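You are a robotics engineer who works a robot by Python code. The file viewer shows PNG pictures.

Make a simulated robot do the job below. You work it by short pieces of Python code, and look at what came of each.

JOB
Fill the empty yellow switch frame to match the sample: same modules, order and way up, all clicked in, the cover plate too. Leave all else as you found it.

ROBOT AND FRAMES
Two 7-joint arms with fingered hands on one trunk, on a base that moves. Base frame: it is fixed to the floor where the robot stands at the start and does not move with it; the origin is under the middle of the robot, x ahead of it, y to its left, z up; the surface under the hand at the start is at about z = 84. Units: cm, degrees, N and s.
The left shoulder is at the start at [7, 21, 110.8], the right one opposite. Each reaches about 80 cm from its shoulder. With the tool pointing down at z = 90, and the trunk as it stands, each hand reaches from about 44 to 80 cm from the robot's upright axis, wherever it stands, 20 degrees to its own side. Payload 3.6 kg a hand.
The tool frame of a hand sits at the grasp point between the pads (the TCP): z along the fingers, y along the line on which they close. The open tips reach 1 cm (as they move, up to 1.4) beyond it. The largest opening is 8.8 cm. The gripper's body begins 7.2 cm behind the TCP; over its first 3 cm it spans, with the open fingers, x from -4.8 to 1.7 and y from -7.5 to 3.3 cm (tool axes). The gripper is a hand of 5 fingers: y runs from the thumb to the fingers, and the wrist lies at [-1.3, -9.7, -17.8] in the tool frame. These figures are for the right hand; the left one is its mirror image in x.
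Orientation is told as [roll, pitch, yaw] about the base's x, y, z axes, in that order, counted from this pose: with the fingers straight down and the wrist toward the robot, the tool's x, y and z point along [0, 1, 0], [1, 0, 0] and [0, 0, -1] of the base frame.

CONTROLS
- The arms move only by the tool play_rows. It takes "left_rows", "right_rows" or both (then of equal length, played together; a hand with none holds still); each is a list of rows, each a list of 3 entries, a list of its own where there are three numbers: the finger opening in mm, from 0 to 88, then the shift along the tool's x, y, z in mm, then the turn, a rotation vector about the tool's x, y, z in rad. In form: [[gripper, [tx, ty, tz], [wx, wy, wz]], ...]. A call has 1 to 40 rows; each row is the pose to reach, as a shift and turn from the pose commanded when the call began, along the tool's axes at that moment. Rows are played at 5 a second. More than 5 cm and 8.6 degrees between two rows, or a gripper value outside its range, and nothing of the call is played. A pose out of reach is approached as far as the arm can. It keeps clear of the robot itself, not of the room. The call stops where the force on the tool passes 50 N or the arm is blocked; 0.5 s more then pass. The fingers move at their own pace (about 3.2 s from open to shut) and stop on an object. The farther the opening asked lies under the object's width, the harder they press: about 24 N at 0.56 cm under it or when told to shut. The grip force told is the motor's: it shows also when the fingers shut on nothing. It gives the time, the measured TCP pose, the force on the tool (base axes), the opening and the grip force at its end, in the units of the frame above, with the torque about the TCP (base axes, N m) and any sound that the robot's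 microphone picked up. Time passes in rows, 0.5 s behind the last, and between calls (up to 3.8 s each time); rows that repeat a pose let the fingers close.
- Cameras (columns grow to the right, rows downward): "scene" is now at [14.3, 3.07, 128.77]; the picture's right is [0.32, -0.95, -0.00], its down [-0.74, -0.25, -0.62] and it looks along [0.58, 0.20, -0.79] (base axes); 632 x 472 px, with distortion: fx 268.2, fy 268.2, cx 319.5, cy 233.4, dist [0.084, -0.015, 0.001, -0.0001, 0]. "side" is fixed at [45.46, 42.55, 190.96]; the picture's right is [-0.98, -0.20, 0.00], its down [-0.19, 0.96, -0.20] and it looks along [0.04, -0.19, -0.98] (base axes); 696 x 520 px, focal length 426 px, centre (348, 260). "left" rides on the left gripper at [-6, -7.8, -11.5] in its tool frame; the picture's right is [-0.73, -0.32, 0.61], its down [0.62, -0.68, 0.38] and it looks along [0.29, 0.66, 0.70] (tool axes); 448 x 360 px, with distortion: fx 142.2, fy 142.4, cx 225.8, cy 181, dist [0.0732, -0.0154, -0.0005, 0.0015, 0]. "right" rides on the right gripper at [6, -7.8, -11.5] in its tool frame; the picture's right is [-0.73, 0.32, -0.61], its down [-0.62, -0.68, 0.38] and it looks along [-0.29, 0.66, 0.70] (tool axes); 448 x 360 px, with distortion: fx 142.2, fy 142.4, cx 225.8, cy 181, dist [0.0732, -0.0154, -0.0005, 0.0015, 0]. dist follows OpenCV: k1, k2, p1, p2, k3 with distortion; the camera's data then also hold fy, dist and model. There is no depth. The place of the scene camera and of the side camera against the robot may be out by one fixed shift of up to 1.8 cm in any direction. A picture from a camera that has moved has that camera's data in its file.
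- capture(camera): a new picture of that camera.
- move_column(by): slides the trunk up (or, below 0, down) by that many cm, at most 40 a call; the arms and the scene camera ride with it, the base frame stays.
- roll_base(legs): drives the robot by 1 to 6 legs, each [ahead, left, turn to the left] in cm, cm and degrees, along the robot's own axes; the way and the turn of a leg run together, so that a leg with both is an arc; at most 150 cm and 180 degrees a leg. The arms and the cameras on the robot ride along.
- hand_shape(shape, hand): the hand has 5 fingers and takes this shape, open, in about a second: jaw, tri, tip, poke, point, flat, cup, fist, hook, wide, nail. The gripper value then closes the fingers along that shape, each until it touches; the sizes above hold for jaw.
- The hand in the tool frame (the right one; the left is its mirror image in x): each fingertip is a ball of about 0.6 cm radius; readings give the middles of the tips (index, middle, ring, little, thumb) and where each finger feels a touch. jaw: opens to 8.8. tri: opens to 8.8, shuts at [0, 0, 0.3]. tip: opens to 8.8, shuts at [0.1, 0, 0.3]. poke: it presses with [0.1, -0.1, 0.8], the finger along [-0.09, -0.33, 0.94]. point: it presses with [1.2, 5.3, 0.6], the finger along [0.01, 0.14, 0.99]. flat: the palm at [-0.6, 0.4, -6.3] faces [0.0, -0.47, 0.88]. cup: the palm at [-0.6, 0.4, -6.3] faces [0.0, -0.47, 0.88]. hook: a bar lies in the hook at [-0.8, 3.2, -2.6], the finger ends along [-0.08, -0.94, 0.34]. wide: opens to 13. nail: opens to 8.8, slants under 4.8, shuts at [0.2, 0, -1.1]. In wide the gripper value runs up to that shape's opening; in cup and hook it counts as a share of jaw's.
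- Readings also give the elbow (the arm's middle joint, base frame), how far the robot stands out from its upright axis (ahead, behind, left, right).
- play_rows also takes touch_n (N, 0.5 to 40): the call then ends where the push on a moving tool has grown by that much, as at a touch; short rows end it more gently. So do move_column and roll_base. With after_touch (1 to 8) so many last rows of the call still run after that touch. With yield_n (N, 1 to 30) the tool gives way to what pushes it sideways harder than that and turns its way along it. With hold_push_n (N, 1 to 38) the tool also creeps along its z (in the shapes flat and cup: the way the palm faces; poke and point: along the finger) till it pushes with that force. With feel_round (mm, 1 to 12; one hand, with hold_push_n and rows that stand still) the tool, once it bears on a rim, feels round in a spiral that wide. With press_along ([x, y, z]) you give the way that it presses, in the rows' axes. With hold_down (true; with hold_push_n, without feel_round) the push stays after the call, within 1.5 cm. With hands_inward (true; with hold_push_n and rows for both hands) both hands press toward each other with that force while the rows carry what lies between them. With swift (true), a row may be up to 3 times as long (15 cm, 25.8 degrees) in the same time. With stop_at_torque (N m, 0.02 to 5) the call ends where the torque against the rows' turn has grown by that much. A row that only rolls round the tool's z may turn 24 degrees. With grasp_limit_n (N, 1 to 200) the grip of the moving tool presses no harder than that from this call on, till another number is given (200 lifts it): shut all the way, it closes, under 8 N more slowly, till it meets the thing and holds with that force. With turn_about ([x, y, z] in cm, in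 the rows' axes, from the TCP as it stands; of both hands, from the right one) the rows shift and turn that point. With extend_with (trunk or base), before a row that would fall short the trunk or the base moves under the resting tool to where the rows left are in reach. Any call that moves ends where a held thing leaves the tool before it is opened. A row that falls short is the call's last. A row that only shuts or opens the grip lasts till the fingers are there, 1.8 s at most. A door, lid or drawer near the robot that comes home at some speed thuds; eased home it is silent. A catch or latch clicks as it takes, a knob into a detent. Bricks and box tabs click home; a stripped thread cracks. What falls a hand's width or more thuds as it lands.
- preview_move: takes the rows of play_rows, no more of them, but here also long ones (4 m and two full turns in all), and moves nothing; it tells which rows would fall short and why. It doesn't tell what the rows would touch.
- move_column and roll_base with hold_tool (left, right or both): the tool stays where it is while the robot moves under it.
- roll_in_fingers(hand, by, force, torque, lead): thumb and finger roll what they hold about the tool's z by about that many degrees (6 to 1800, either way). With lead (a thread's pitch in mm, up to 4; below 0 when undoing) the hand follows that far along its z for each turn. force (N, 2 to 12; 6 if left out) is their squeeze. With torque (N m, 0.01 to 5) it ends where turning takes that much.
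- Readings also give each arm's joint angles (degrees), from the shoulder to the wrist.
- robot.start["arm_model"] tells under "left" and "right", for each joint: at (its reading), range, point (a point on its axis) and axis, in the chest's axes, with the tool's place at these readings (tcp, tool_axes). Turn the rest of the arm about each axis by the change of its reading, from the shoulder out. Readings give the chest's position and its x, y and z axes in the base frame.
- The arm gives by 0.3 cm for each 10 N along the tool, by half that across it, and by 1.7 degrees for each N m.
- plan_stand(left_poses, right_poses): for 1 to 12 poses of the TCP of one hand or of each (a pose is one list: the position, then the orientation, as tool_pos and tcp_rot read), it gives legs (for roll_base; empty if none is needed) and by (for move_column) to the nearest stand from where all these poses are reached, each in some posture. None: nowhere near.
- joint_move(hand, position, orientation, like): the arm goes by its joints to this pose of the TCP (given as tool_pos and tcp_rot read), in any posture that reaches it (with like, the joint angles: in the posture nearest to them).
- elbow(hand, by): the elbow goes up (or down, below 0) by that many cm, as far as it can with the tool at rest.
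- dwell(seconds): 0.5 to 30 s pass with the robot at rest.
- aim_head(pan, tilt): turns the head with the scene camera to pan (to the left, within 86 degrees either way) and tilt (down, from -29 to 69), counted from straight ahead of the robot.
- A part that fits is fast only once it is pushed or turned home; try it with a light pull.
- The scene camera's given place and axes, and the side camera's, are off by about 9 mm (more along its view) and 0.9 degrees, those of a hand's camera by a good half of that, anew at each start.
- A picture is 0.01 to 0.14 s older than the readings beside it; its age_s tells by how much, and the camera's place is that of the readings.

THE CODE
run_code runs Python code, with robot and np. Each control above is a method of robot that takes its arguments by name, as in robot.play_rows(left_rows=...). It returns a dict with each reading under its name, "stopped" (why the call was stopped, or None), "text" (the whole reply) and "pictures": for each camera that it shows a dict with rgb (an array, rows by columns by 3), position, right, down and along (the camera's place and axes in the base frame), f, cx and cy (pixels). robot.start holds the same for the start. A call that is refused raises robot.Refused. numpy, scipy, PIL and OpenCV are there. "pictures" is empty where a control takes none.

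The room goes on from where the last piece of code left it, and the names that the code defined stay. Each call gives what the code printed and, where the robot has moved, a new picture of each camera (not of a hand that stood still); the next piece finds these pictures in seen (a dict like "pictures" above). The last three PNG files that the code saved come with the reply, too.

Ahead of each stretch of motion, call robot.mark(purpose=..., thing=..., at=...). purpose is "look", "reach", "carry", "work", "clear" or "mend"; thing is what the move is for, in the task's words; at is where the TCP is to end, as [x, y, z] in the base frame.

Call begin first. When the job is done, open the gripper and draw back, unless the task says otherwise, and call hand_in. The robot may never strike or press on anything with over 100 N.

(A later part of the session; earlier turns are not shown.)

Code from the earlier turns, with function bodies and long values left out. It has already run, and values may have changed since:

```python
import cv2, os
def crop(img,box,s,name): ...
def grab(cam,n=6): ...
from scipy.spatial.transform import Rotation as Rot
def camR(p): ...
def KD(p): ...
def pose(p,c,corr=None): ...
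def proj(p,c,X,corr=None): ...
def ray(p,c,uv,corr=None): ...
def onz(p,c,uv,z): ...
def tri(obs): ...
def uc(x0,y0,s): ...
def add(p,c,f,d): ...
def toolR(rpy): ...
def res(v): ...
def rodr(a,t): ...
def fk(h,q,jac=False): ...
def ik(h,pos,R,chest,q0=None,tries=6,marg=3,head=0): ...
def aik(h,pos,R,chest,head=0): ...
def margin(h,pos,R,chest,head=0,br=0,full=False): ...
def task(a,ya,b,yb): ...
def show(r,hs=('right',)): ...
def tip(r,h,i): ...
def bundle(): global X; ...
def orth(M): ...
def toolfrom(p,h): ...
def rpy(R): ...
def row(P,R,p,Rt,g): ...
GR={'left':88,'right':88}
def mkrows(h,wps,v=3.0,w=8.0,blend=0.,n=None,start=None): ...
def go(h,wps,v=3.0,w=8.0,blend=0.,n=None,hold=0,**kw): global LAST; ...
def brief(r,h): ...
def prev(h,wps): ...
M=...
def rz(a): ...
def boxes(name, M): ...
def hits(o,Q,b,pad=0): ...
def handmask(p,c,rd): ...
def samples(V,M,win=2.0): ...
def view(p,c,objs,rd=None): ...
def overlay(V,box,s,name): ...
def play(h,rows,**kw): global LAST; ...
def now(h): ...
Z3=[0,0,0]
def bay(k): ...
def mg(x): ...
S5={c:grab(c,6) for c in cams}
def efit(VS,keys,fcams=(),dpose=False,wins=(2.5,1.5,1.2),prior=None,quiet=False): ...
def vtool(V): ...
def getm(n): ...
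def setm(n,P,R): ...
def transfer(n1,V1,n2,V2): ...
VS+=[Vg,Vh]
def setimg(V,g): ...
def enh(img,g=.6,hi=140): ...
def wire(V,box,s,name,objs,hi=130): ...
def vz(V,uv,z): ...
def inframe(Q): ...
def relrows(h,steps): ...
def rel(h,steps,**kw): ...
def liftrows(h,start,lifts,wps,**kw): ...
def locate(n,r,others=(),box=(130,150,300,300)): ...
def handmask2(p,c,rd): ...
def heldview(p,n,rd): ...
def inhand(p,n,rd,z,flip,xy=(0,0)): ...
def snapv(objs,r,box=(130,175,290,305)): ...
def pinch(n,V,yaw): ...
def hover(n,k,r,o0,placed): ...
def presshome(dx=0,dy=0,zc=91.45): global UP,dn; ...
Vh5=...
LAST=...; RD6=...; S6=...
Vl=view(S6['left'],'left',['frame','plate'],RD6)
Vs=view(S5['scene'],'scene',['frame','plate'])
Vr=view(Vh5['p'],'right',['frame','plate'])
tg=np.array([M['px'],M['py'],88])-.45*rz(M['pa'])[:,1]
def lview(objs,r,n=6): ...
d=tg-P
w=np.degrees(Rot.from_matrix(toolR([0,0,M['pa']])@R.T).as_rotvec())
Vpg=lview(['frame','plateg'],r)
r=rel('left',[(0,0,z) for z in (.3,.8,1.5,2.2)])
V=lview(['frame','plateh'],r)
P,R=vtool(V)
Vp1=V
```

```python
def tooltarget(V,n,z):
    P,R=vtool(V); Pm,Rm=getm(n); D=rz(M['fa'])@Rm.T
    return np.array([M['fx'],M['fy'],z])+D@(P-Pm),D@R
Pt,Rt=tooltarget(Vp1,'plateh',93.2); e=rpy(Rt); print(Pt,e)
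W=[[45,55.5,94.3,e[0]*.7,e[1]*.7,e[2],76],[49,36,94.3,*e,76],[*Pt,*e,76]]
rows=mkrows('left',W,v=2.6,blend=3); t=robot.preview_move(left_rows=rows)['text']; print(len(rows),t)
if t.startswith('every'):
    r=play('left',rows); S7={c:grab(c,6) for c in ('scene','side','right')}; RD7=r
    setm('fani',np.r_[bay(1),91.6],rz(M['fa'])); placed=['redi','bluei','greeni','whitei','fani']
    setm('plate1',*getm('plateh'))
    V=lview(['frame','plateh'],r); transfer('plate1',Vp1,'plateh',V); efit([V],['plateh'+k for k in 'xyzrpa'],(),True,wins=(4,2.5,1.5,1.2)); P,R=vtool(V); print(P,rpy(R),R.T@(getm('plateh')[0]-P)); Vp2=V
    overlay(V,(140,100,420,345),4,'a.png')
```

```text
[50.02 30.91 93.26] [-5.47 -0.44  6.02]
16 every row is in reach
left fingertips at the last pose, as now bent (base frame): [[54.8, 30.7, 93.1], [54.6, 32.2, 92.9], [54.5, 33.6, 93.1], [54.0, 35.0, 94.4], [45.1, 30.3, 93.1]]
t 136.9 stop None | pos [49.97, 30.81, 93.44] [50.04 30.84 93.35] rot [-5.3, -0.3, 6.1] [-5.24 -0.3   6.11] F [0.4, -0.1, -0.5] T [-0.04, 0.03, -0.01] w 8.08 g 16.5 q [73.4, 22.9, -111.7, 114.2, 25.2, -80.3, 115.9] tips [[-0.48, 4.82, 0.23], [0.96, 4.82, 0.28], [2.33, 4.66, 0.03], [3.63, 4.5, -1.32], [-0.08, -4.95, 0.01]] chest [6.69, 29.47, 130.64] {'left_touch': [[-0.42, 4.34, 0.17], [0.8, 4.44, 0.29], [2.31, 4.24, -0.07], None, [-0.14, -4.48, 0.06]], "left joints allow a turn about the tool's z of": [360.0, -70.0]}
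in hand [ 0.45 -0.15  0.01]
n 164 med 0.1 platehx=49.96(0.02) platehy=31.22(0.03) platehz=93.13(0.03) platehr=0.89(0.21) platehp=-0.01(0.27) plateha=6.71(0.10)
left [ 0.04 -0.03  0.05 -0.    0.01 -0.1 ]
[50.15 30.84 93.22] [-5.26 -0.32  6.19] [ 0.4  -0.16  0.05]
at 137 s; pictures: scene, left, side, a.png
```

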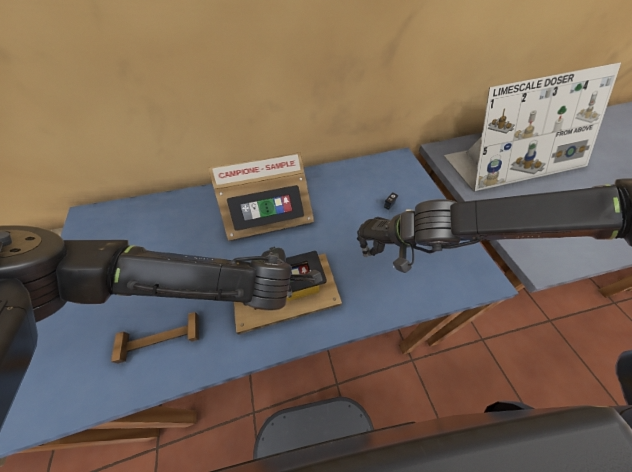

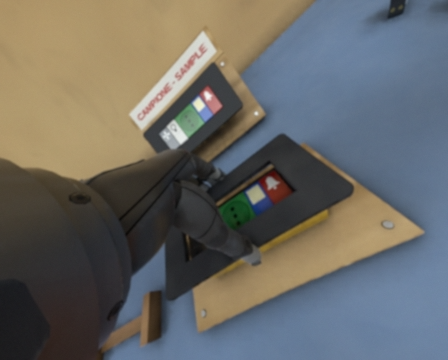

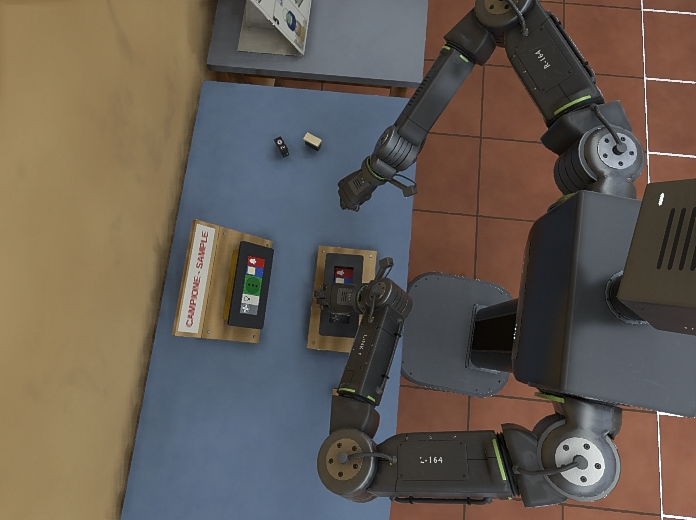

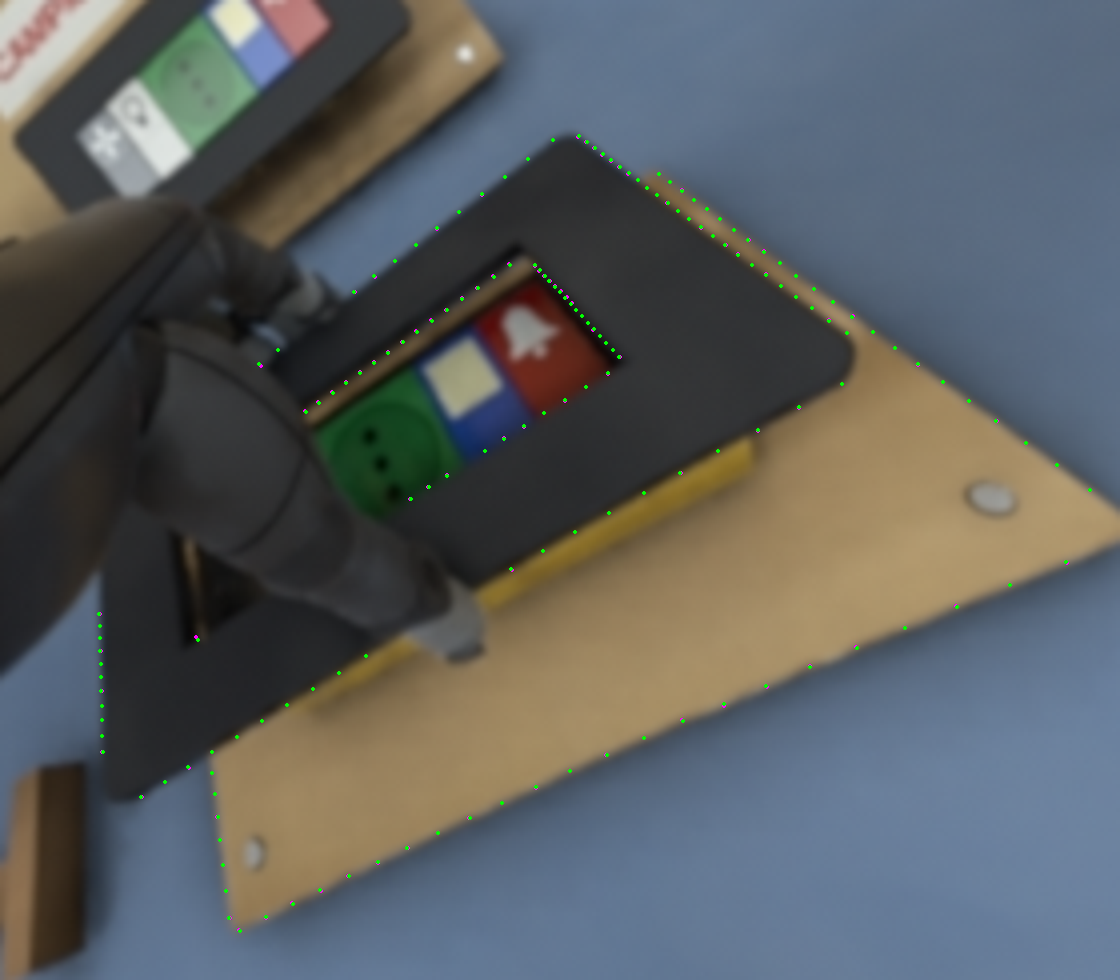

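```python
Vr0=view(S6['right'],'right',['frame']+placed,RD6); efit([Vr0],[],(),True)
Vs0=view(S6['side'],'side',['frame']+placed); efit([Vs0],[],(),True)
def platefit(S,Vl):
    Vr=view(S['right'],'right',['frame','plateh'],LAST); Vs=view(S['side'],'side',['frame','plateh'])
    P,R=vtool(Vl)
    for V in (Vr,Vs):
        m=V.get('mask',np.zeros(V['p']['rgb'].shape[:2],np.uint8))
        for pts in ([(x,y,z) for x in(-2,5) for y in(-6,6.5) for z in(0,-10)],[(x,y,z) for x in(-7.5,6) for y in(-14,-4) for z in(-10,-22)] if V is Vs else None):
            if pts: cv2.fillPoly(m,[cv2.convexHull(np.clip(proj(V['p'],V['c'],P+np.array(pts)@R.T),-3000,3000).round().astype(np.int32))],1)
        V['mask']=m
    efit([Vl,Vr,Vs],['plateh'+k for k in 'xyzrpa'],(),True); return Vr,Vs
Vr,Vs=platefit(S7,Vp2); keep=getm('plateh')
overlay(Vr,(50,0,240,205),5,'a.png'); overlay(Vs,(295,238,390,362),8,'b.png')
efit([Vr,Vs],['plateh'+k for k in 'xyzrpa'],(),True); setm('plateh',*keep)
```

```text
n 184 med 0.213 
right [-0.03  0.04 -0.08 -0.13 -0.16 -0.14]
n 248 med 0.199 
side [ 0.  0. -0. -0.  0. -0.]
n 434 med 0.11 platehx=49.94(0.01) platehy=31.28(0.01) platehz=93.20(0.02) platehr=0.32(0.12) platehp=0.43(0.19) plateha=6.53(0.08)
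left [-0.02 -0.02  0.03  0.03  0.07 -0.17]
right [-0.03  0.08  0.04  0.02 -0.07 -0.12]
side [-0.  0. -0. -0. -0. -0.]
n 272 med 0.109 platehx=49.95(0.02) platehy=31.26(0.02) platehz=93.18(0.07) platehr=-0.31(0.49) platehp=0.36(0.32) plateha=6.34(0.14)
right [-0.01  0.04  0.01 -0.03 -0.06 -0.15]
side [-0. -0. -0.  0. -0.  0.]
at 137 s; pictures: a.png, b.png
```

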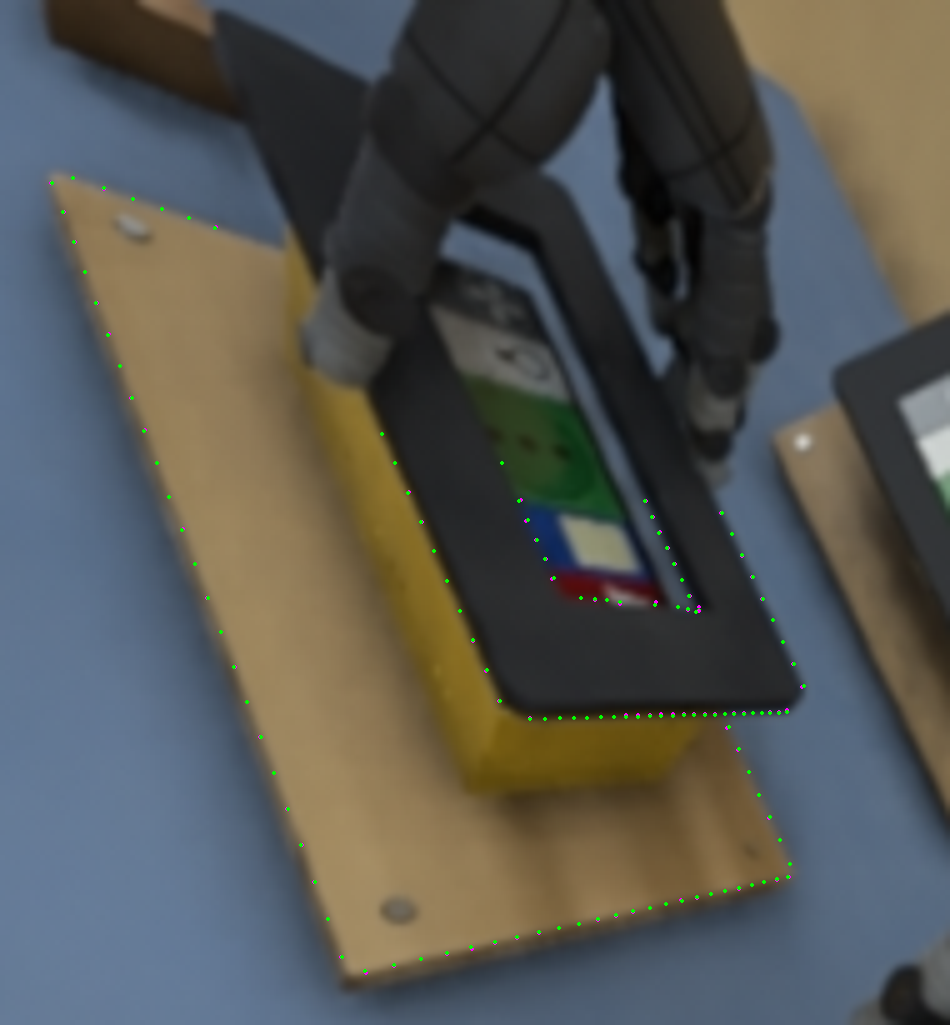

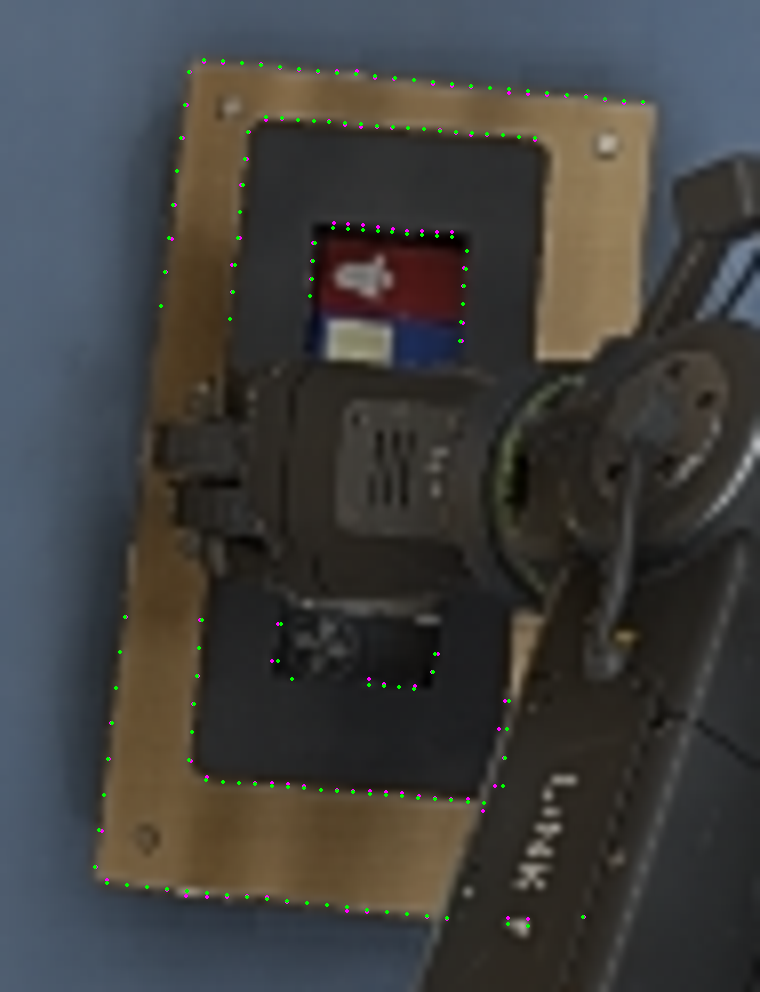

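```python
Pt,Rt=tooltarget(Vp2,'plateh',92.6); P,R=vtool(Vp2); d=Pt-P; w=np.degrees(Rot.from_matrix(Rt@R.T).as_rotvec()); print(d,w)
rows=relrows('left',[(d[0],d[1],d[2]*t,w) for t in (.5,1)]); print(robot.preview_move(left_rows=rows+relrows('left',[(d[0],d[1],-2.6,w)]))['text'])
r=play('left',rows)
def remeasure(r,Vprev):
    S={c:grab(c,4) for c in ('side','right')}; setm('plate1',*getm('plateh'))
    V=lview(['frame','plateh'],r); transfer('plate1',Vprev,'plateh',V); efit([V],['plateh'+k for k in 'xyzrpa'],(),True,wins=(4,2.5,1.5),quiet=True)
    Vr,Vs=platefit(S,V); overlay(Vr,(50,0,240,205),5,'a.png'); overlay(V,(140,100,420,345),4,'b.png'); return V
Vp3=remeasure(r,Vp2)
```

```text
[-0.12  0.07 -0.6 ] [-0.27 -0.46 -1.15]
every row is in reach
left fingertips at the last pose, as now bent (base frame): [[54.7, 30.7, 90.5], [54.6, 32.1, 90.4], [54.4, 33.5, 90.5], [54.0, 34.9, 91.8], [44.9, 30.3, 90.5]]
t 137.9 stop None | pos [49.83, 30.94, 92.69] [49.89 30.98 92.73] rot [-5.4, -0.7, 5.1] [-5.36 -0.65  5.07] F [-0.5, 0.0, -1.4] T [-0.02, 0.02, 0.03] w 8.06 g 15.8 q [75.3, 22.2, -115.4, 114.0, 24.6, -78.2, 118.4] tips [[-0.48, 4.82, 0.23], [0.96, 4.82, 0.28], [2.33, 4.66, 0.03], [3.63, 4.5, -1.32], [0.06, -5.08, 0.16]] chest [6.69, 29.47, 130.64] {'left_touch': [[-0.52, 4.44, 0.16], [0.88, 4.38, 0.31], [2.3, 4.35, -0.04], None, [-0.02, -4.5, 0.01]], "left joints allow a turn about the tool's z of": [360.0, -70.0]}
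in hand [ 0.43 -0.17  0.01]
n 151 med 0.099 platehx=49.86(0.02) platehy=31.42(0.03) platehz=92.44(0.03) platehr=0.91(0.24) platehp=-0.31(0.29) plateha=5.43(0.10)
n 405 med 0.102 platehx=49.82(0.01) platehy=31.49(0.01) platehz=92.50(0.02) platehr=0.23(0.12) platehp=0.24(0.21) plateha=5.26(0.08)
left [ 0.04  0.07  0.2   0.06  0.04 -0.14]
right [-0.02  0.07  0.03 -0.01 -0.08 -0.09]
side [-0.    0.   -0.   -0.   -0.01  0.  ]
at 138 s; pictures: scene, left, side, a.png, b.png
```

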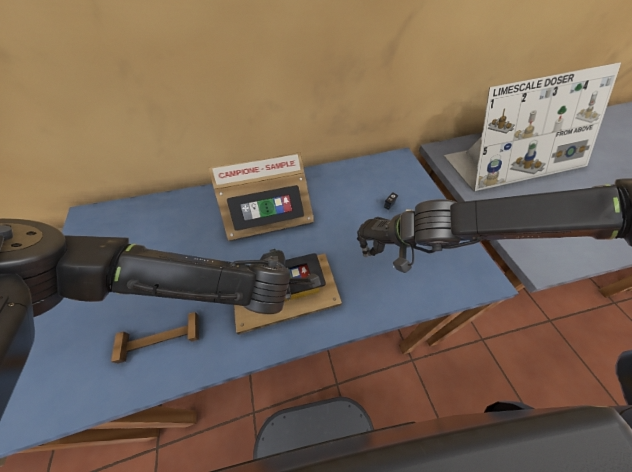

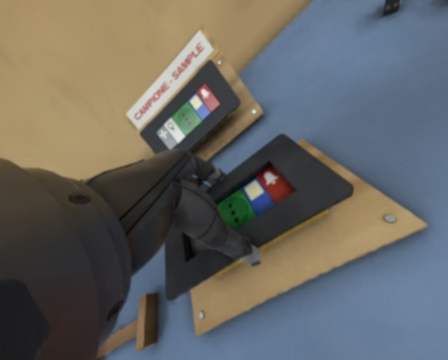

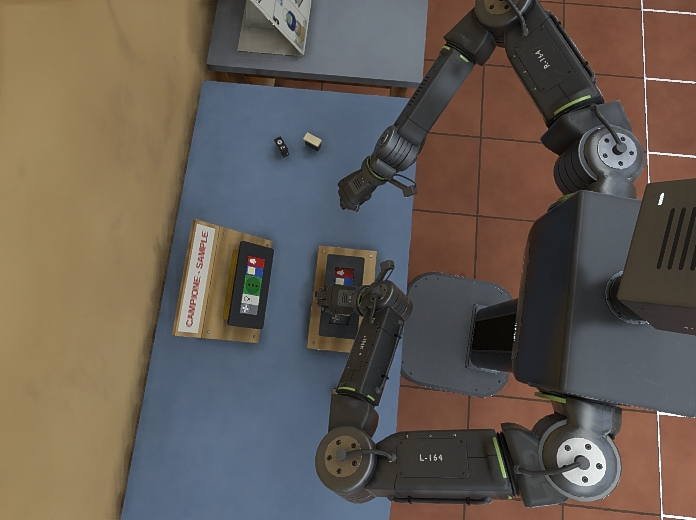

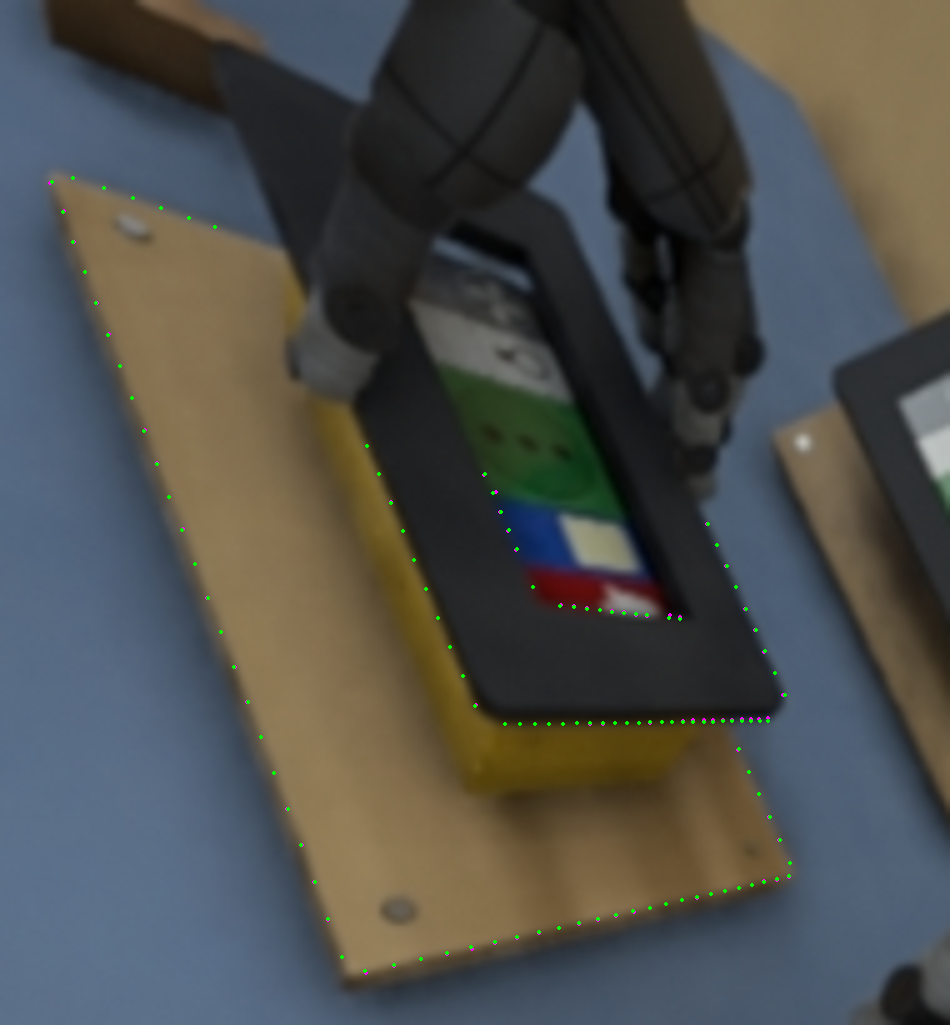

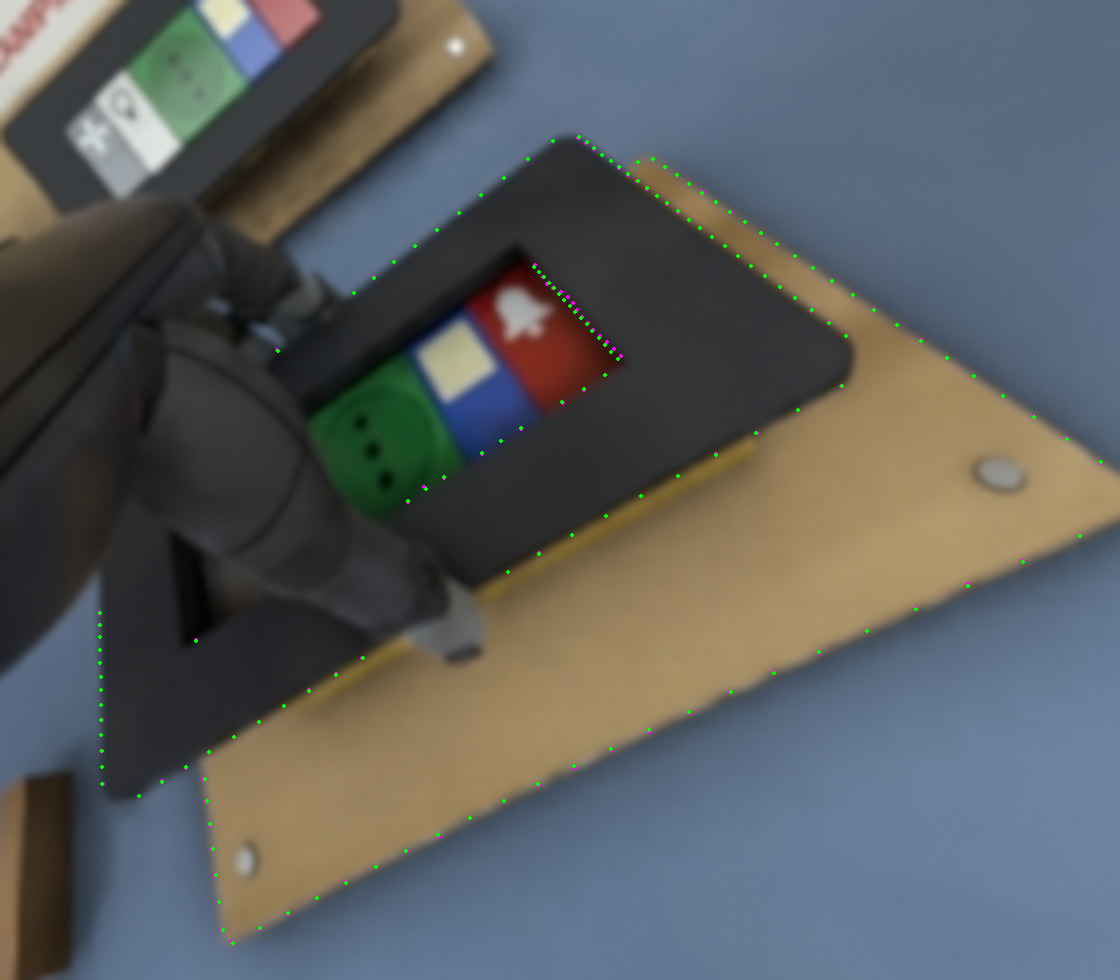

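```python
r=rel('left',[(0,-.11,-z) for z in (.05,.2,.4,.65,.9,1.15)],touch_n=7)
Vp4=remeasure(r,Vp3)
```

```text
t 139.6 stop None | pos [49.87, 30.8, 91.65] [49.96 30.78 91.59] rot [-5.4, -0.6, 5.2] [-5.39 -0.66  5.2 ] F [-0.7, 0.6, 1.4] T [0.01, 0.03, 0.05] w 8.06 g 16.1 q [73.9, 21.6, -115.7, 112.2, 23.4, -77.4, 118.5] tips [[-0.48, 4.82, 0.23], [0.96, 4.82, 0.28], [2.33, 4.66, 0.03], [3.63, 4.5, -1.32], [0.1, -5.03, 0.08]] chest [6.65, 29.48, 130.64] {'left_touch': [[-0.5, 4.35, 0.06], [0.87, 4.37, 0.31], [2.3, 4.29, 0.03], None, [0.05, -4.59, 0.03]], "left joints allow a turn about the tool's z of": [360.0, -70.0]}
in hand [ 0.46 -0.17  0.02]
n 160 med 0.096 platehx=49.91(0.02) platehy=31.34(0.03) platehz=91.41(0.03) platehr=0.21(0.21) platehp=0.13(0.28) plateha=4.98(0.10)
n 422 med 0.11 platehx=49.88(0.01) platehy=31.39(0.01) platehz=91.46(0.02) platehr=-0.28(0.12) platehp=0.56(0.21) plateha=4.87(0.08)
left [-0.09  0.06  0.11  0.02 -0.06 -0.04]
right [-0.02  0.07  0.04  0.   -0.09 -0.12]
side [-0.   -0.   -0.    0.   -0.01  0.  ]
at 140 s; pictures: scene, left, side, a.png, b.png
```

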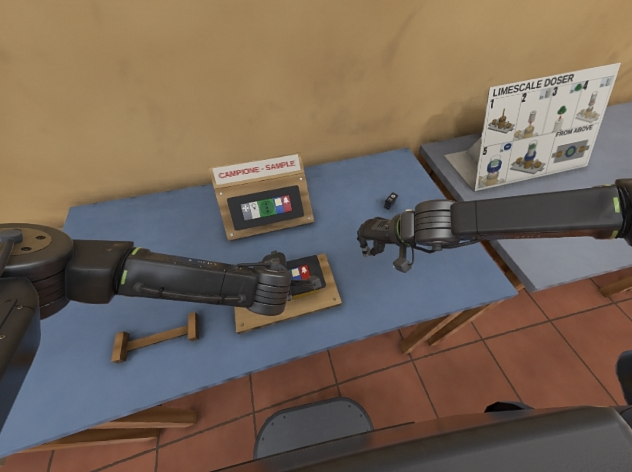

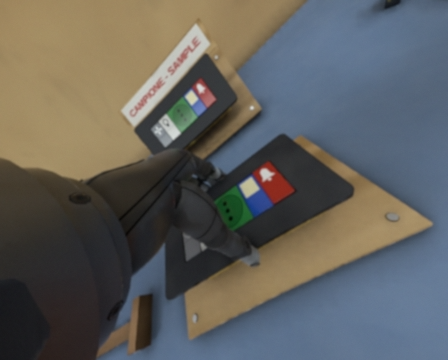

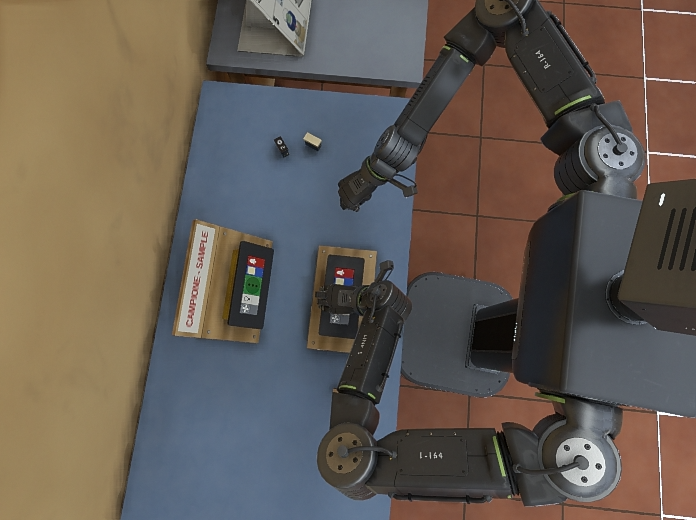

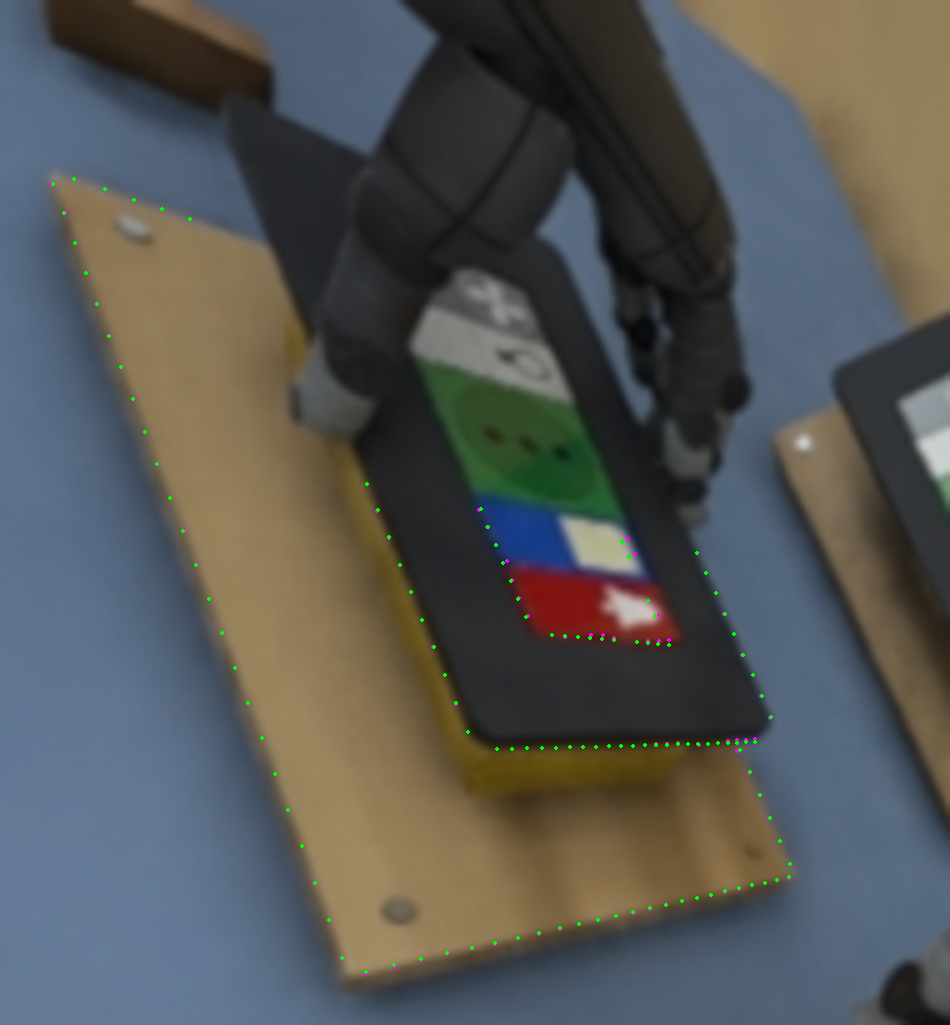

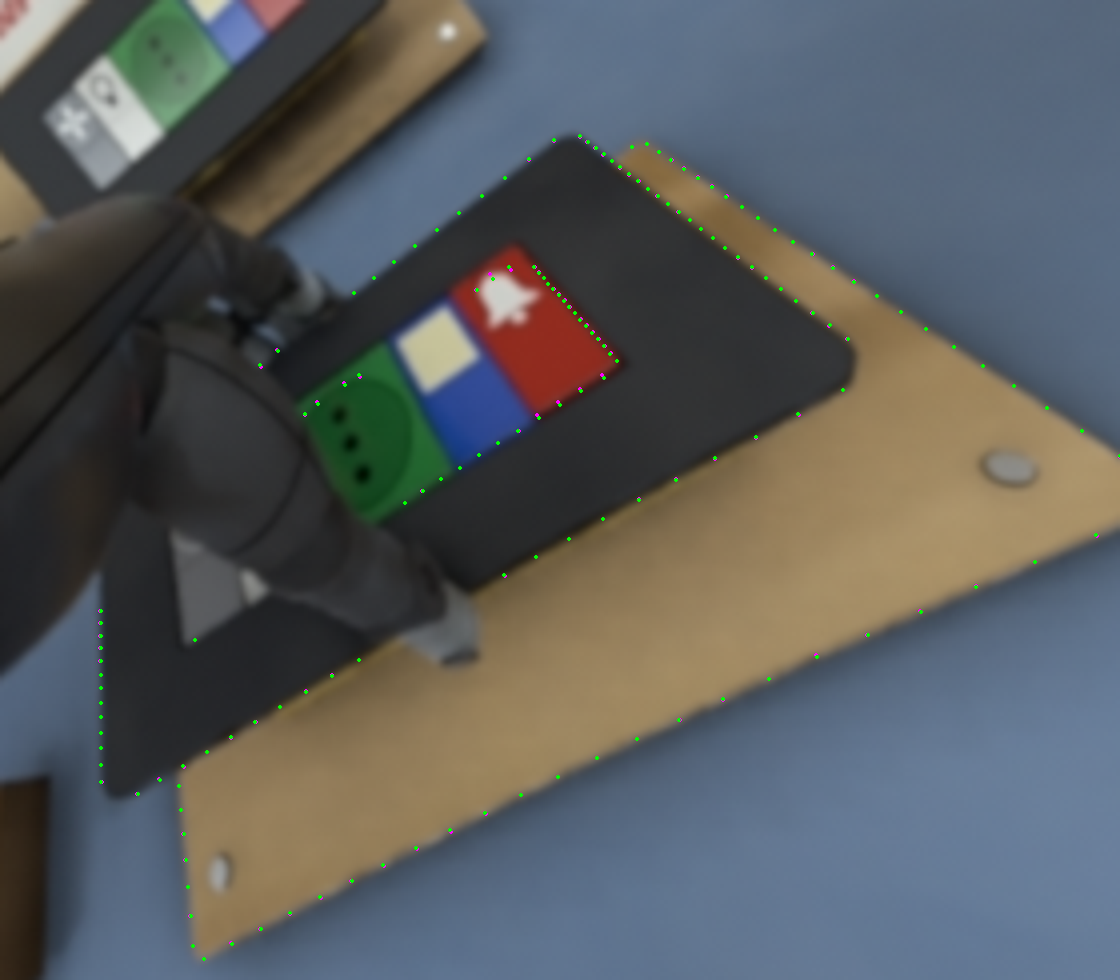

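```python
robot.mark(purpose='work',thing='cover plate',at=[49.1,39,92.1])
r=rel('left',[(0,0,0,0,101)]*2+[(0,0,.7,0,101)])
u=rz(M['fa'])[:2,1]; c=np.array([M['fx'],M['fy']]); pl=c+7.7*u; pr=c-7.9*u; print(pl,pr)
lr=mkrows('left',[[49.9,31.5,94.5,-4,0,2,101],[*pl,94.3,0,0,-40,101]],blend=1.5,n=9)
rr=mkrows('right',[[*pr,94.2,0,0,50,0]],blend=2,n=7)
rr=[[0,Z3,Z3]]*4+rr; lr=lr+[lr[-1]]*2
t=robot.preview_move(right_rows=rr,left_rows=lr)['text']; print(t)
if t.startswith('every'):
    r=robot.play_rows(right_rows=rr,left_rows=lr); LAST=r; brief(r,'right')
    r=robot.hand_shape(shape='poke',hand='left'); LAST=r; brief(r,'left')
    V1=lview(['frame','plateh'],r); V2=view(grab('right'),'right',['frame','plateh'],r)
    efit([V1,V2],['plateh'+k for k in 'xyzrpa'],(),True,wins=(4,2.5,1.5)); print(vtool(V1)[0],vtool(V2)[0])
    overlay(V1,(100,80,448,360),3,'a.png'); overlay(V2,(20,60,320,340),3,'b.png')
```

```text
t 141.9 stop None | pos [49.87, 30.92, 92.23] [49.99 30.94 92.22] rot [-5.4, -0.7, 5.1] [-5.42 -0.73  5.1 ] F [-1.4, 0.6, -0.5] T [-0.03, 0.02, 0.01] w 9.79 g 0.1 q [74.4, 22.1, -115.3, 113.3, 23.9, -78.0, 118.2] tips [[-0.48, 5.37, 0.11], [0.95, 5.66, 0.0], [2.27, 5.65, -0.39], [3.57, 5.4, -1.98], [0.02, -5.67, -0.36]] chest [6.67, 29.47, 130.64] {"left joints allow a turn about the tool's z of": [360.0, -70.0]}
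[49.1  39.01] [50.57 23.48]
every row is in reach
left fingertips at the last pose, as now bent (base frame): [[52.7, 35.0, 94.2], [53.9, 35.8, 94.3], [54.8, 36.9, 94.7], [55.4, 38.1, 96.3], [44.7, 42.5, 94.5]]
right fingertips at the last pose, as now bent (base frame): [[50.1, 23.8, 93.9], [51.3, 23.2, 93.8], [51.9, 21.8, 99.3], [52.6, 21.1, 99.7], [50.4, 23.0, 94.0]]
t 145.5 stop None | pos [50.55, 23.45, 94.15] [50.57 23.6  94.18] rot [0.0, 0.3, 49.9] [-0.04  0.35 49.96] F [0.4, -0.8, -0.4] T [0.0, -0.02, 0.0] w 0.0 g 2.8 q [81.9, 40.7, -116.9, 114.4, -142.2, 35.4, -128.5] tips [[0.65, -0.18, 0.22], [-0.72, 0.2, 0.36], [-2.06, -0.51, -5.22], [-3.13, -0.6, -5.6], [-0.25, -0.56, 0.06]] chest [6.81, 29.62, 130.57] {"left joints allow a turn about the tool's z of": [30.0, -110.0], "right joints allow a turn about the tool's z of": [50.0, -20.0]}
t 147.1 stop None | pos [48.99, 38.95, 94.29] [49.05 38.99 94.28] rot [0.0, -0.2, -40.2] [  0.03  -0.25 -40.19] F [0.3, -1.3, -0.8] T [-0.01, -0.04, 0.01] w 0.01 g 0.0 q [87.2, 44.2, -125.7, 121.3, 24.2, -39.0, 72.5] tips [[-0.2, 0.4, 0.4], [0.8, -0.31, -3.6], [2.1, -0.48, -4.14], [3.19, -0.72, -4.58], [-1.01, 0.09, -3.07]] chest [6.81, 29.63, 130.57] {}
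n 339 med 0.104 platehx=49.86(0.01) platehy=31.35(0.01) platehz=91.44(0.02) platehr=-0.04(0.12) platehp=0.41(0.16) plateha=5.18(0.08)
left [ 0.08  0.02  0.17  0.04  0.04 -0.13]
right [-0.06  0.2  -0.05 -0.01 -0.02  0.03]
[49.17 38.96 94.09] [50.51 23.55 94.12]
at 147 s; pictures: scene, right, left, side, a.png, b.png
```

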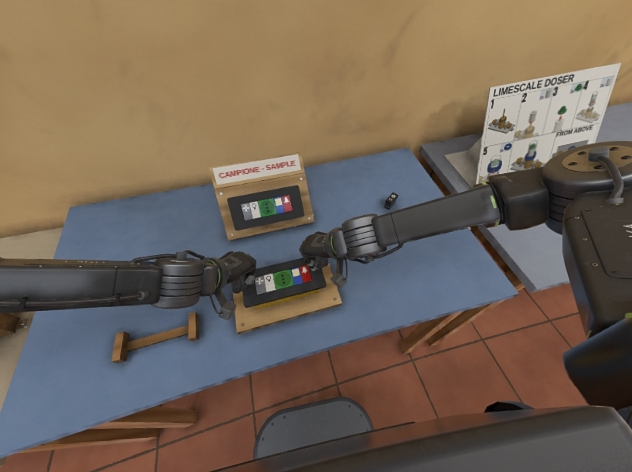

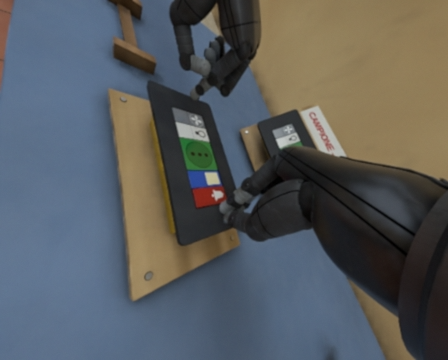

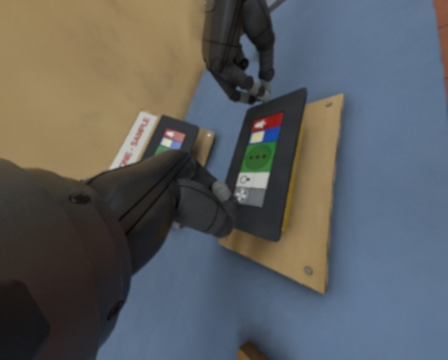

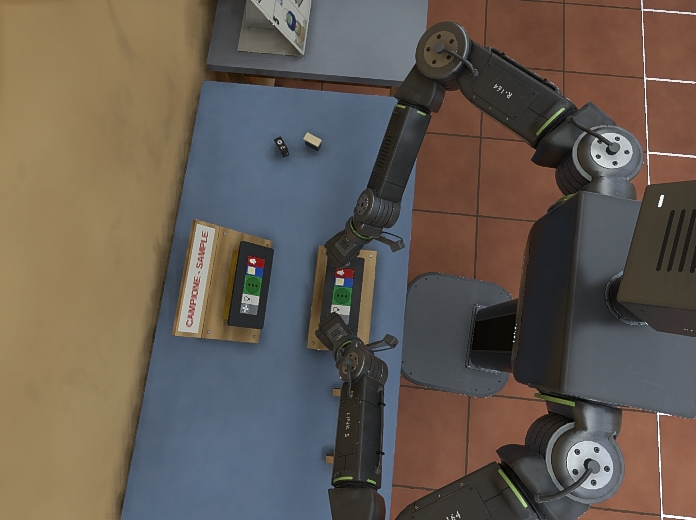

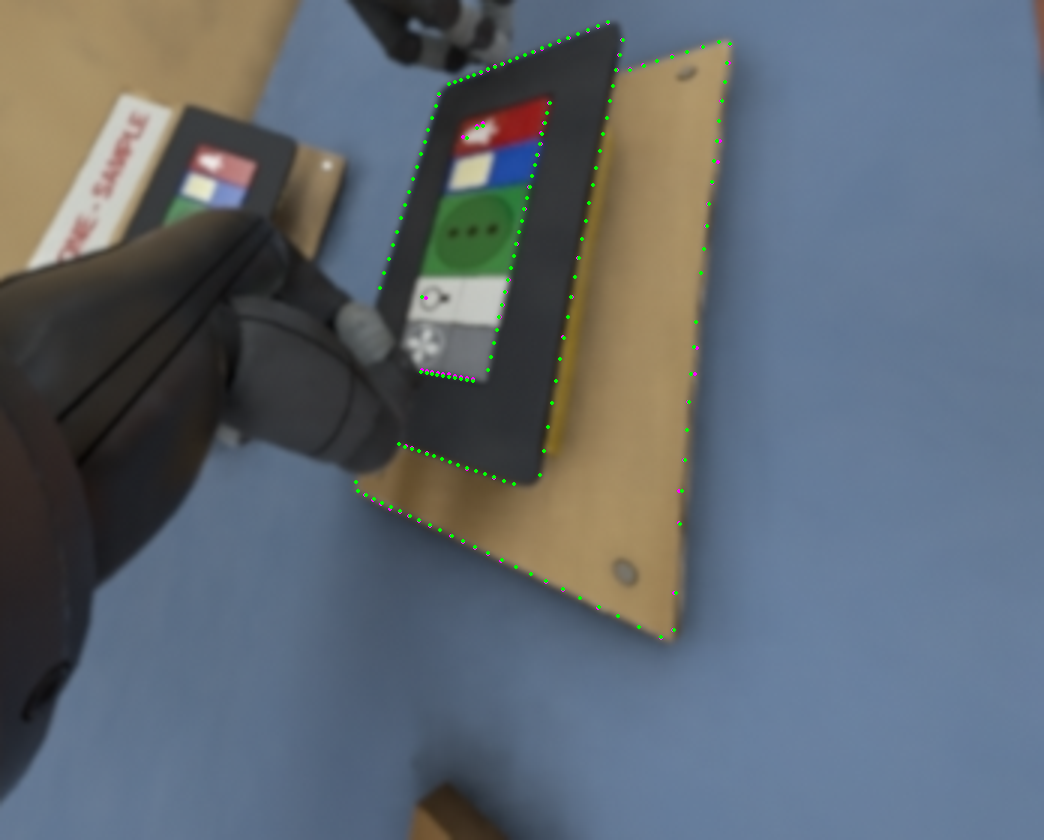

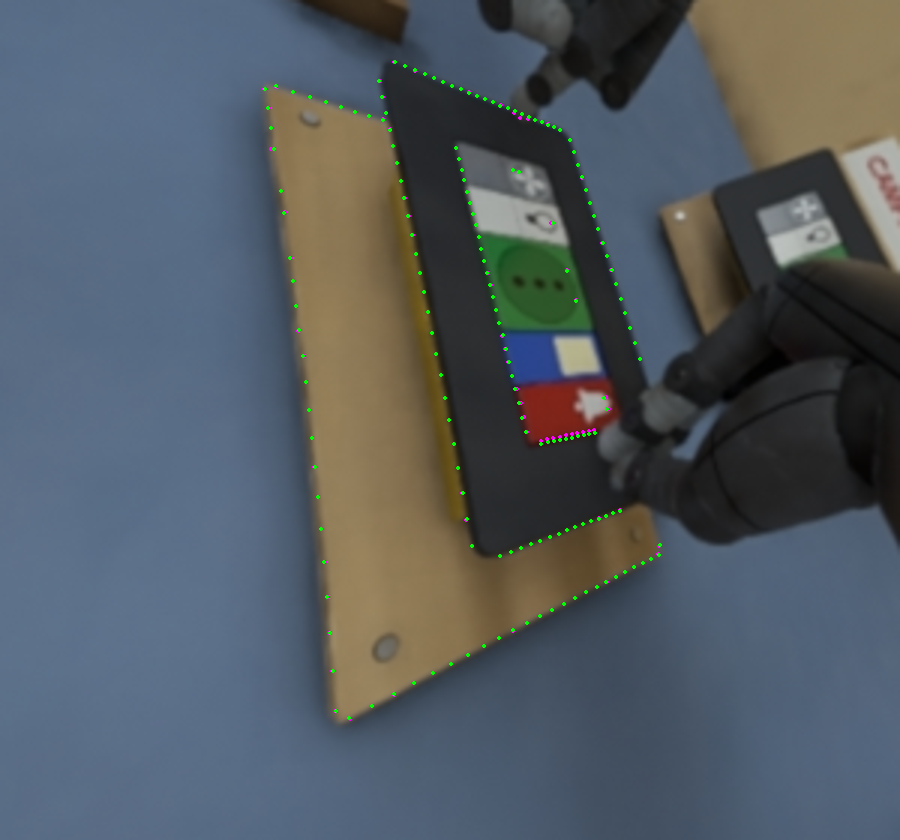

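```python
zs=(.5,1,1.4,1.7,1.95,2.2,2.45,2.65,2.85)
UPL=now('left');UPR=now('right')
r=robot.play_rows(left_rows=relrows('left',[(-.25,.55,-z,0,0) for z in zs]),right_rows=relrows('right',[(0,-.15,-z,0,0) for z in zs]),touch_n=30); LAST=r; GR['left']=0
brief(r,'left');brief(r,'right')
def both(r):
    V1=lview(['frame','plateh'],r); V2=view(grab('right'),'right',['frame','plateh'],r)
    efit([V1,V2],['plateh'+k for k in 'xyzrpa'],(),True,wins=(5,3.5,2.5,1.5)); print(vtool(V1)[0],vtool(V2)[0])
    crop(enh(V1['p']['rgb'],.8,150),(200,80,360,300),5,'a.png'); crop(enh(V2['p']['rgb'],.8,150),(100,70,270,300),5,'b.png')
both(r)
```

```text
t 149.6 stop None | pos [48.81, 39.25, 92.29] [48.9  39.31 92.3 ] rot [0.1, -1.0, -40.1] [  0.09  -0.94 -40.15] F [4.0, 2.7, 20.5] T [-0.02, 0.02, -0.02] w 0.01 g 0.2 q [82.8, 44.3, -124.7, 118.0, 20.5, -37.2, 72.8] tips [[-0.21, -0.2, 0.24], [0.81, -0.28, -3.89], [2.04, -0.58, -4.52], [3.15, -0.79, -5.23], [-0.49, -0.33, -3.37]] chest [6.14, 29.42, 130.67] {'left_touch': [[-0.55, 0.09, 0.75], None, None, None, None], 'right_touch': [None, None, None, None, [-0.32, -0.31, 0.38]], "left joints allow a turn about the tool's z of": [30.0, -110.0], "right joints allow a turn about the tool's z of": [50.0, -20.0], 'heard': 'snap'}
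t 149.6 stop None | pos [50.43, 23.62, 92.43] [50.4  23.69 92.36] rot [-0.1, -0.2, 49.9] [-0.21 -0.19 49.92] F [-3.2, -1.0, 27.9] T [-0.11, 0.06, 0.01] w 0.0 g 16.1 q [78.5, 39.7, -116.5, 111.2, -145.1, 33.6, -128.2] tips [[0.42, -0.22, 0.18], [-0.91, -0.03, 0.18], [-2.13, -0.29, -5.49], [-3.09, -0.43, -5.95], [-0.4, -0.33, 0.11]] chest [6.14, 29.42, 130.67] {'left_touch': [[-0.55, 0.09, 0.75], None, None, None, None], 'right_touch': [None, None, None, None, [-0.32, -0.31, 0.38]], "left joints allow a turn about the tool's z of": [30.0, -110.0], "right joints allow a turn about the tool's z of": [50.0, -20.0], 'heard': 'snap'}
n 328 med 0.192 platehx=49.83(0.01) platehy=31.35(0.01) platehz=91.33(0.02) platehr=0.10(0.11) platehp=0.47(0.15) plateha=5.16(0.09)
left [ 0.12  0.07  0.19  0.02  0.02 -0.07]
right [ 0.04  0.15 -0.03  0.12 -0.06 -0.09]
[49.03 39.34 92.08] [50.38 23.63 92.28]
at 150 s; pictures: scene, right, left, side, a.png, b.png
```

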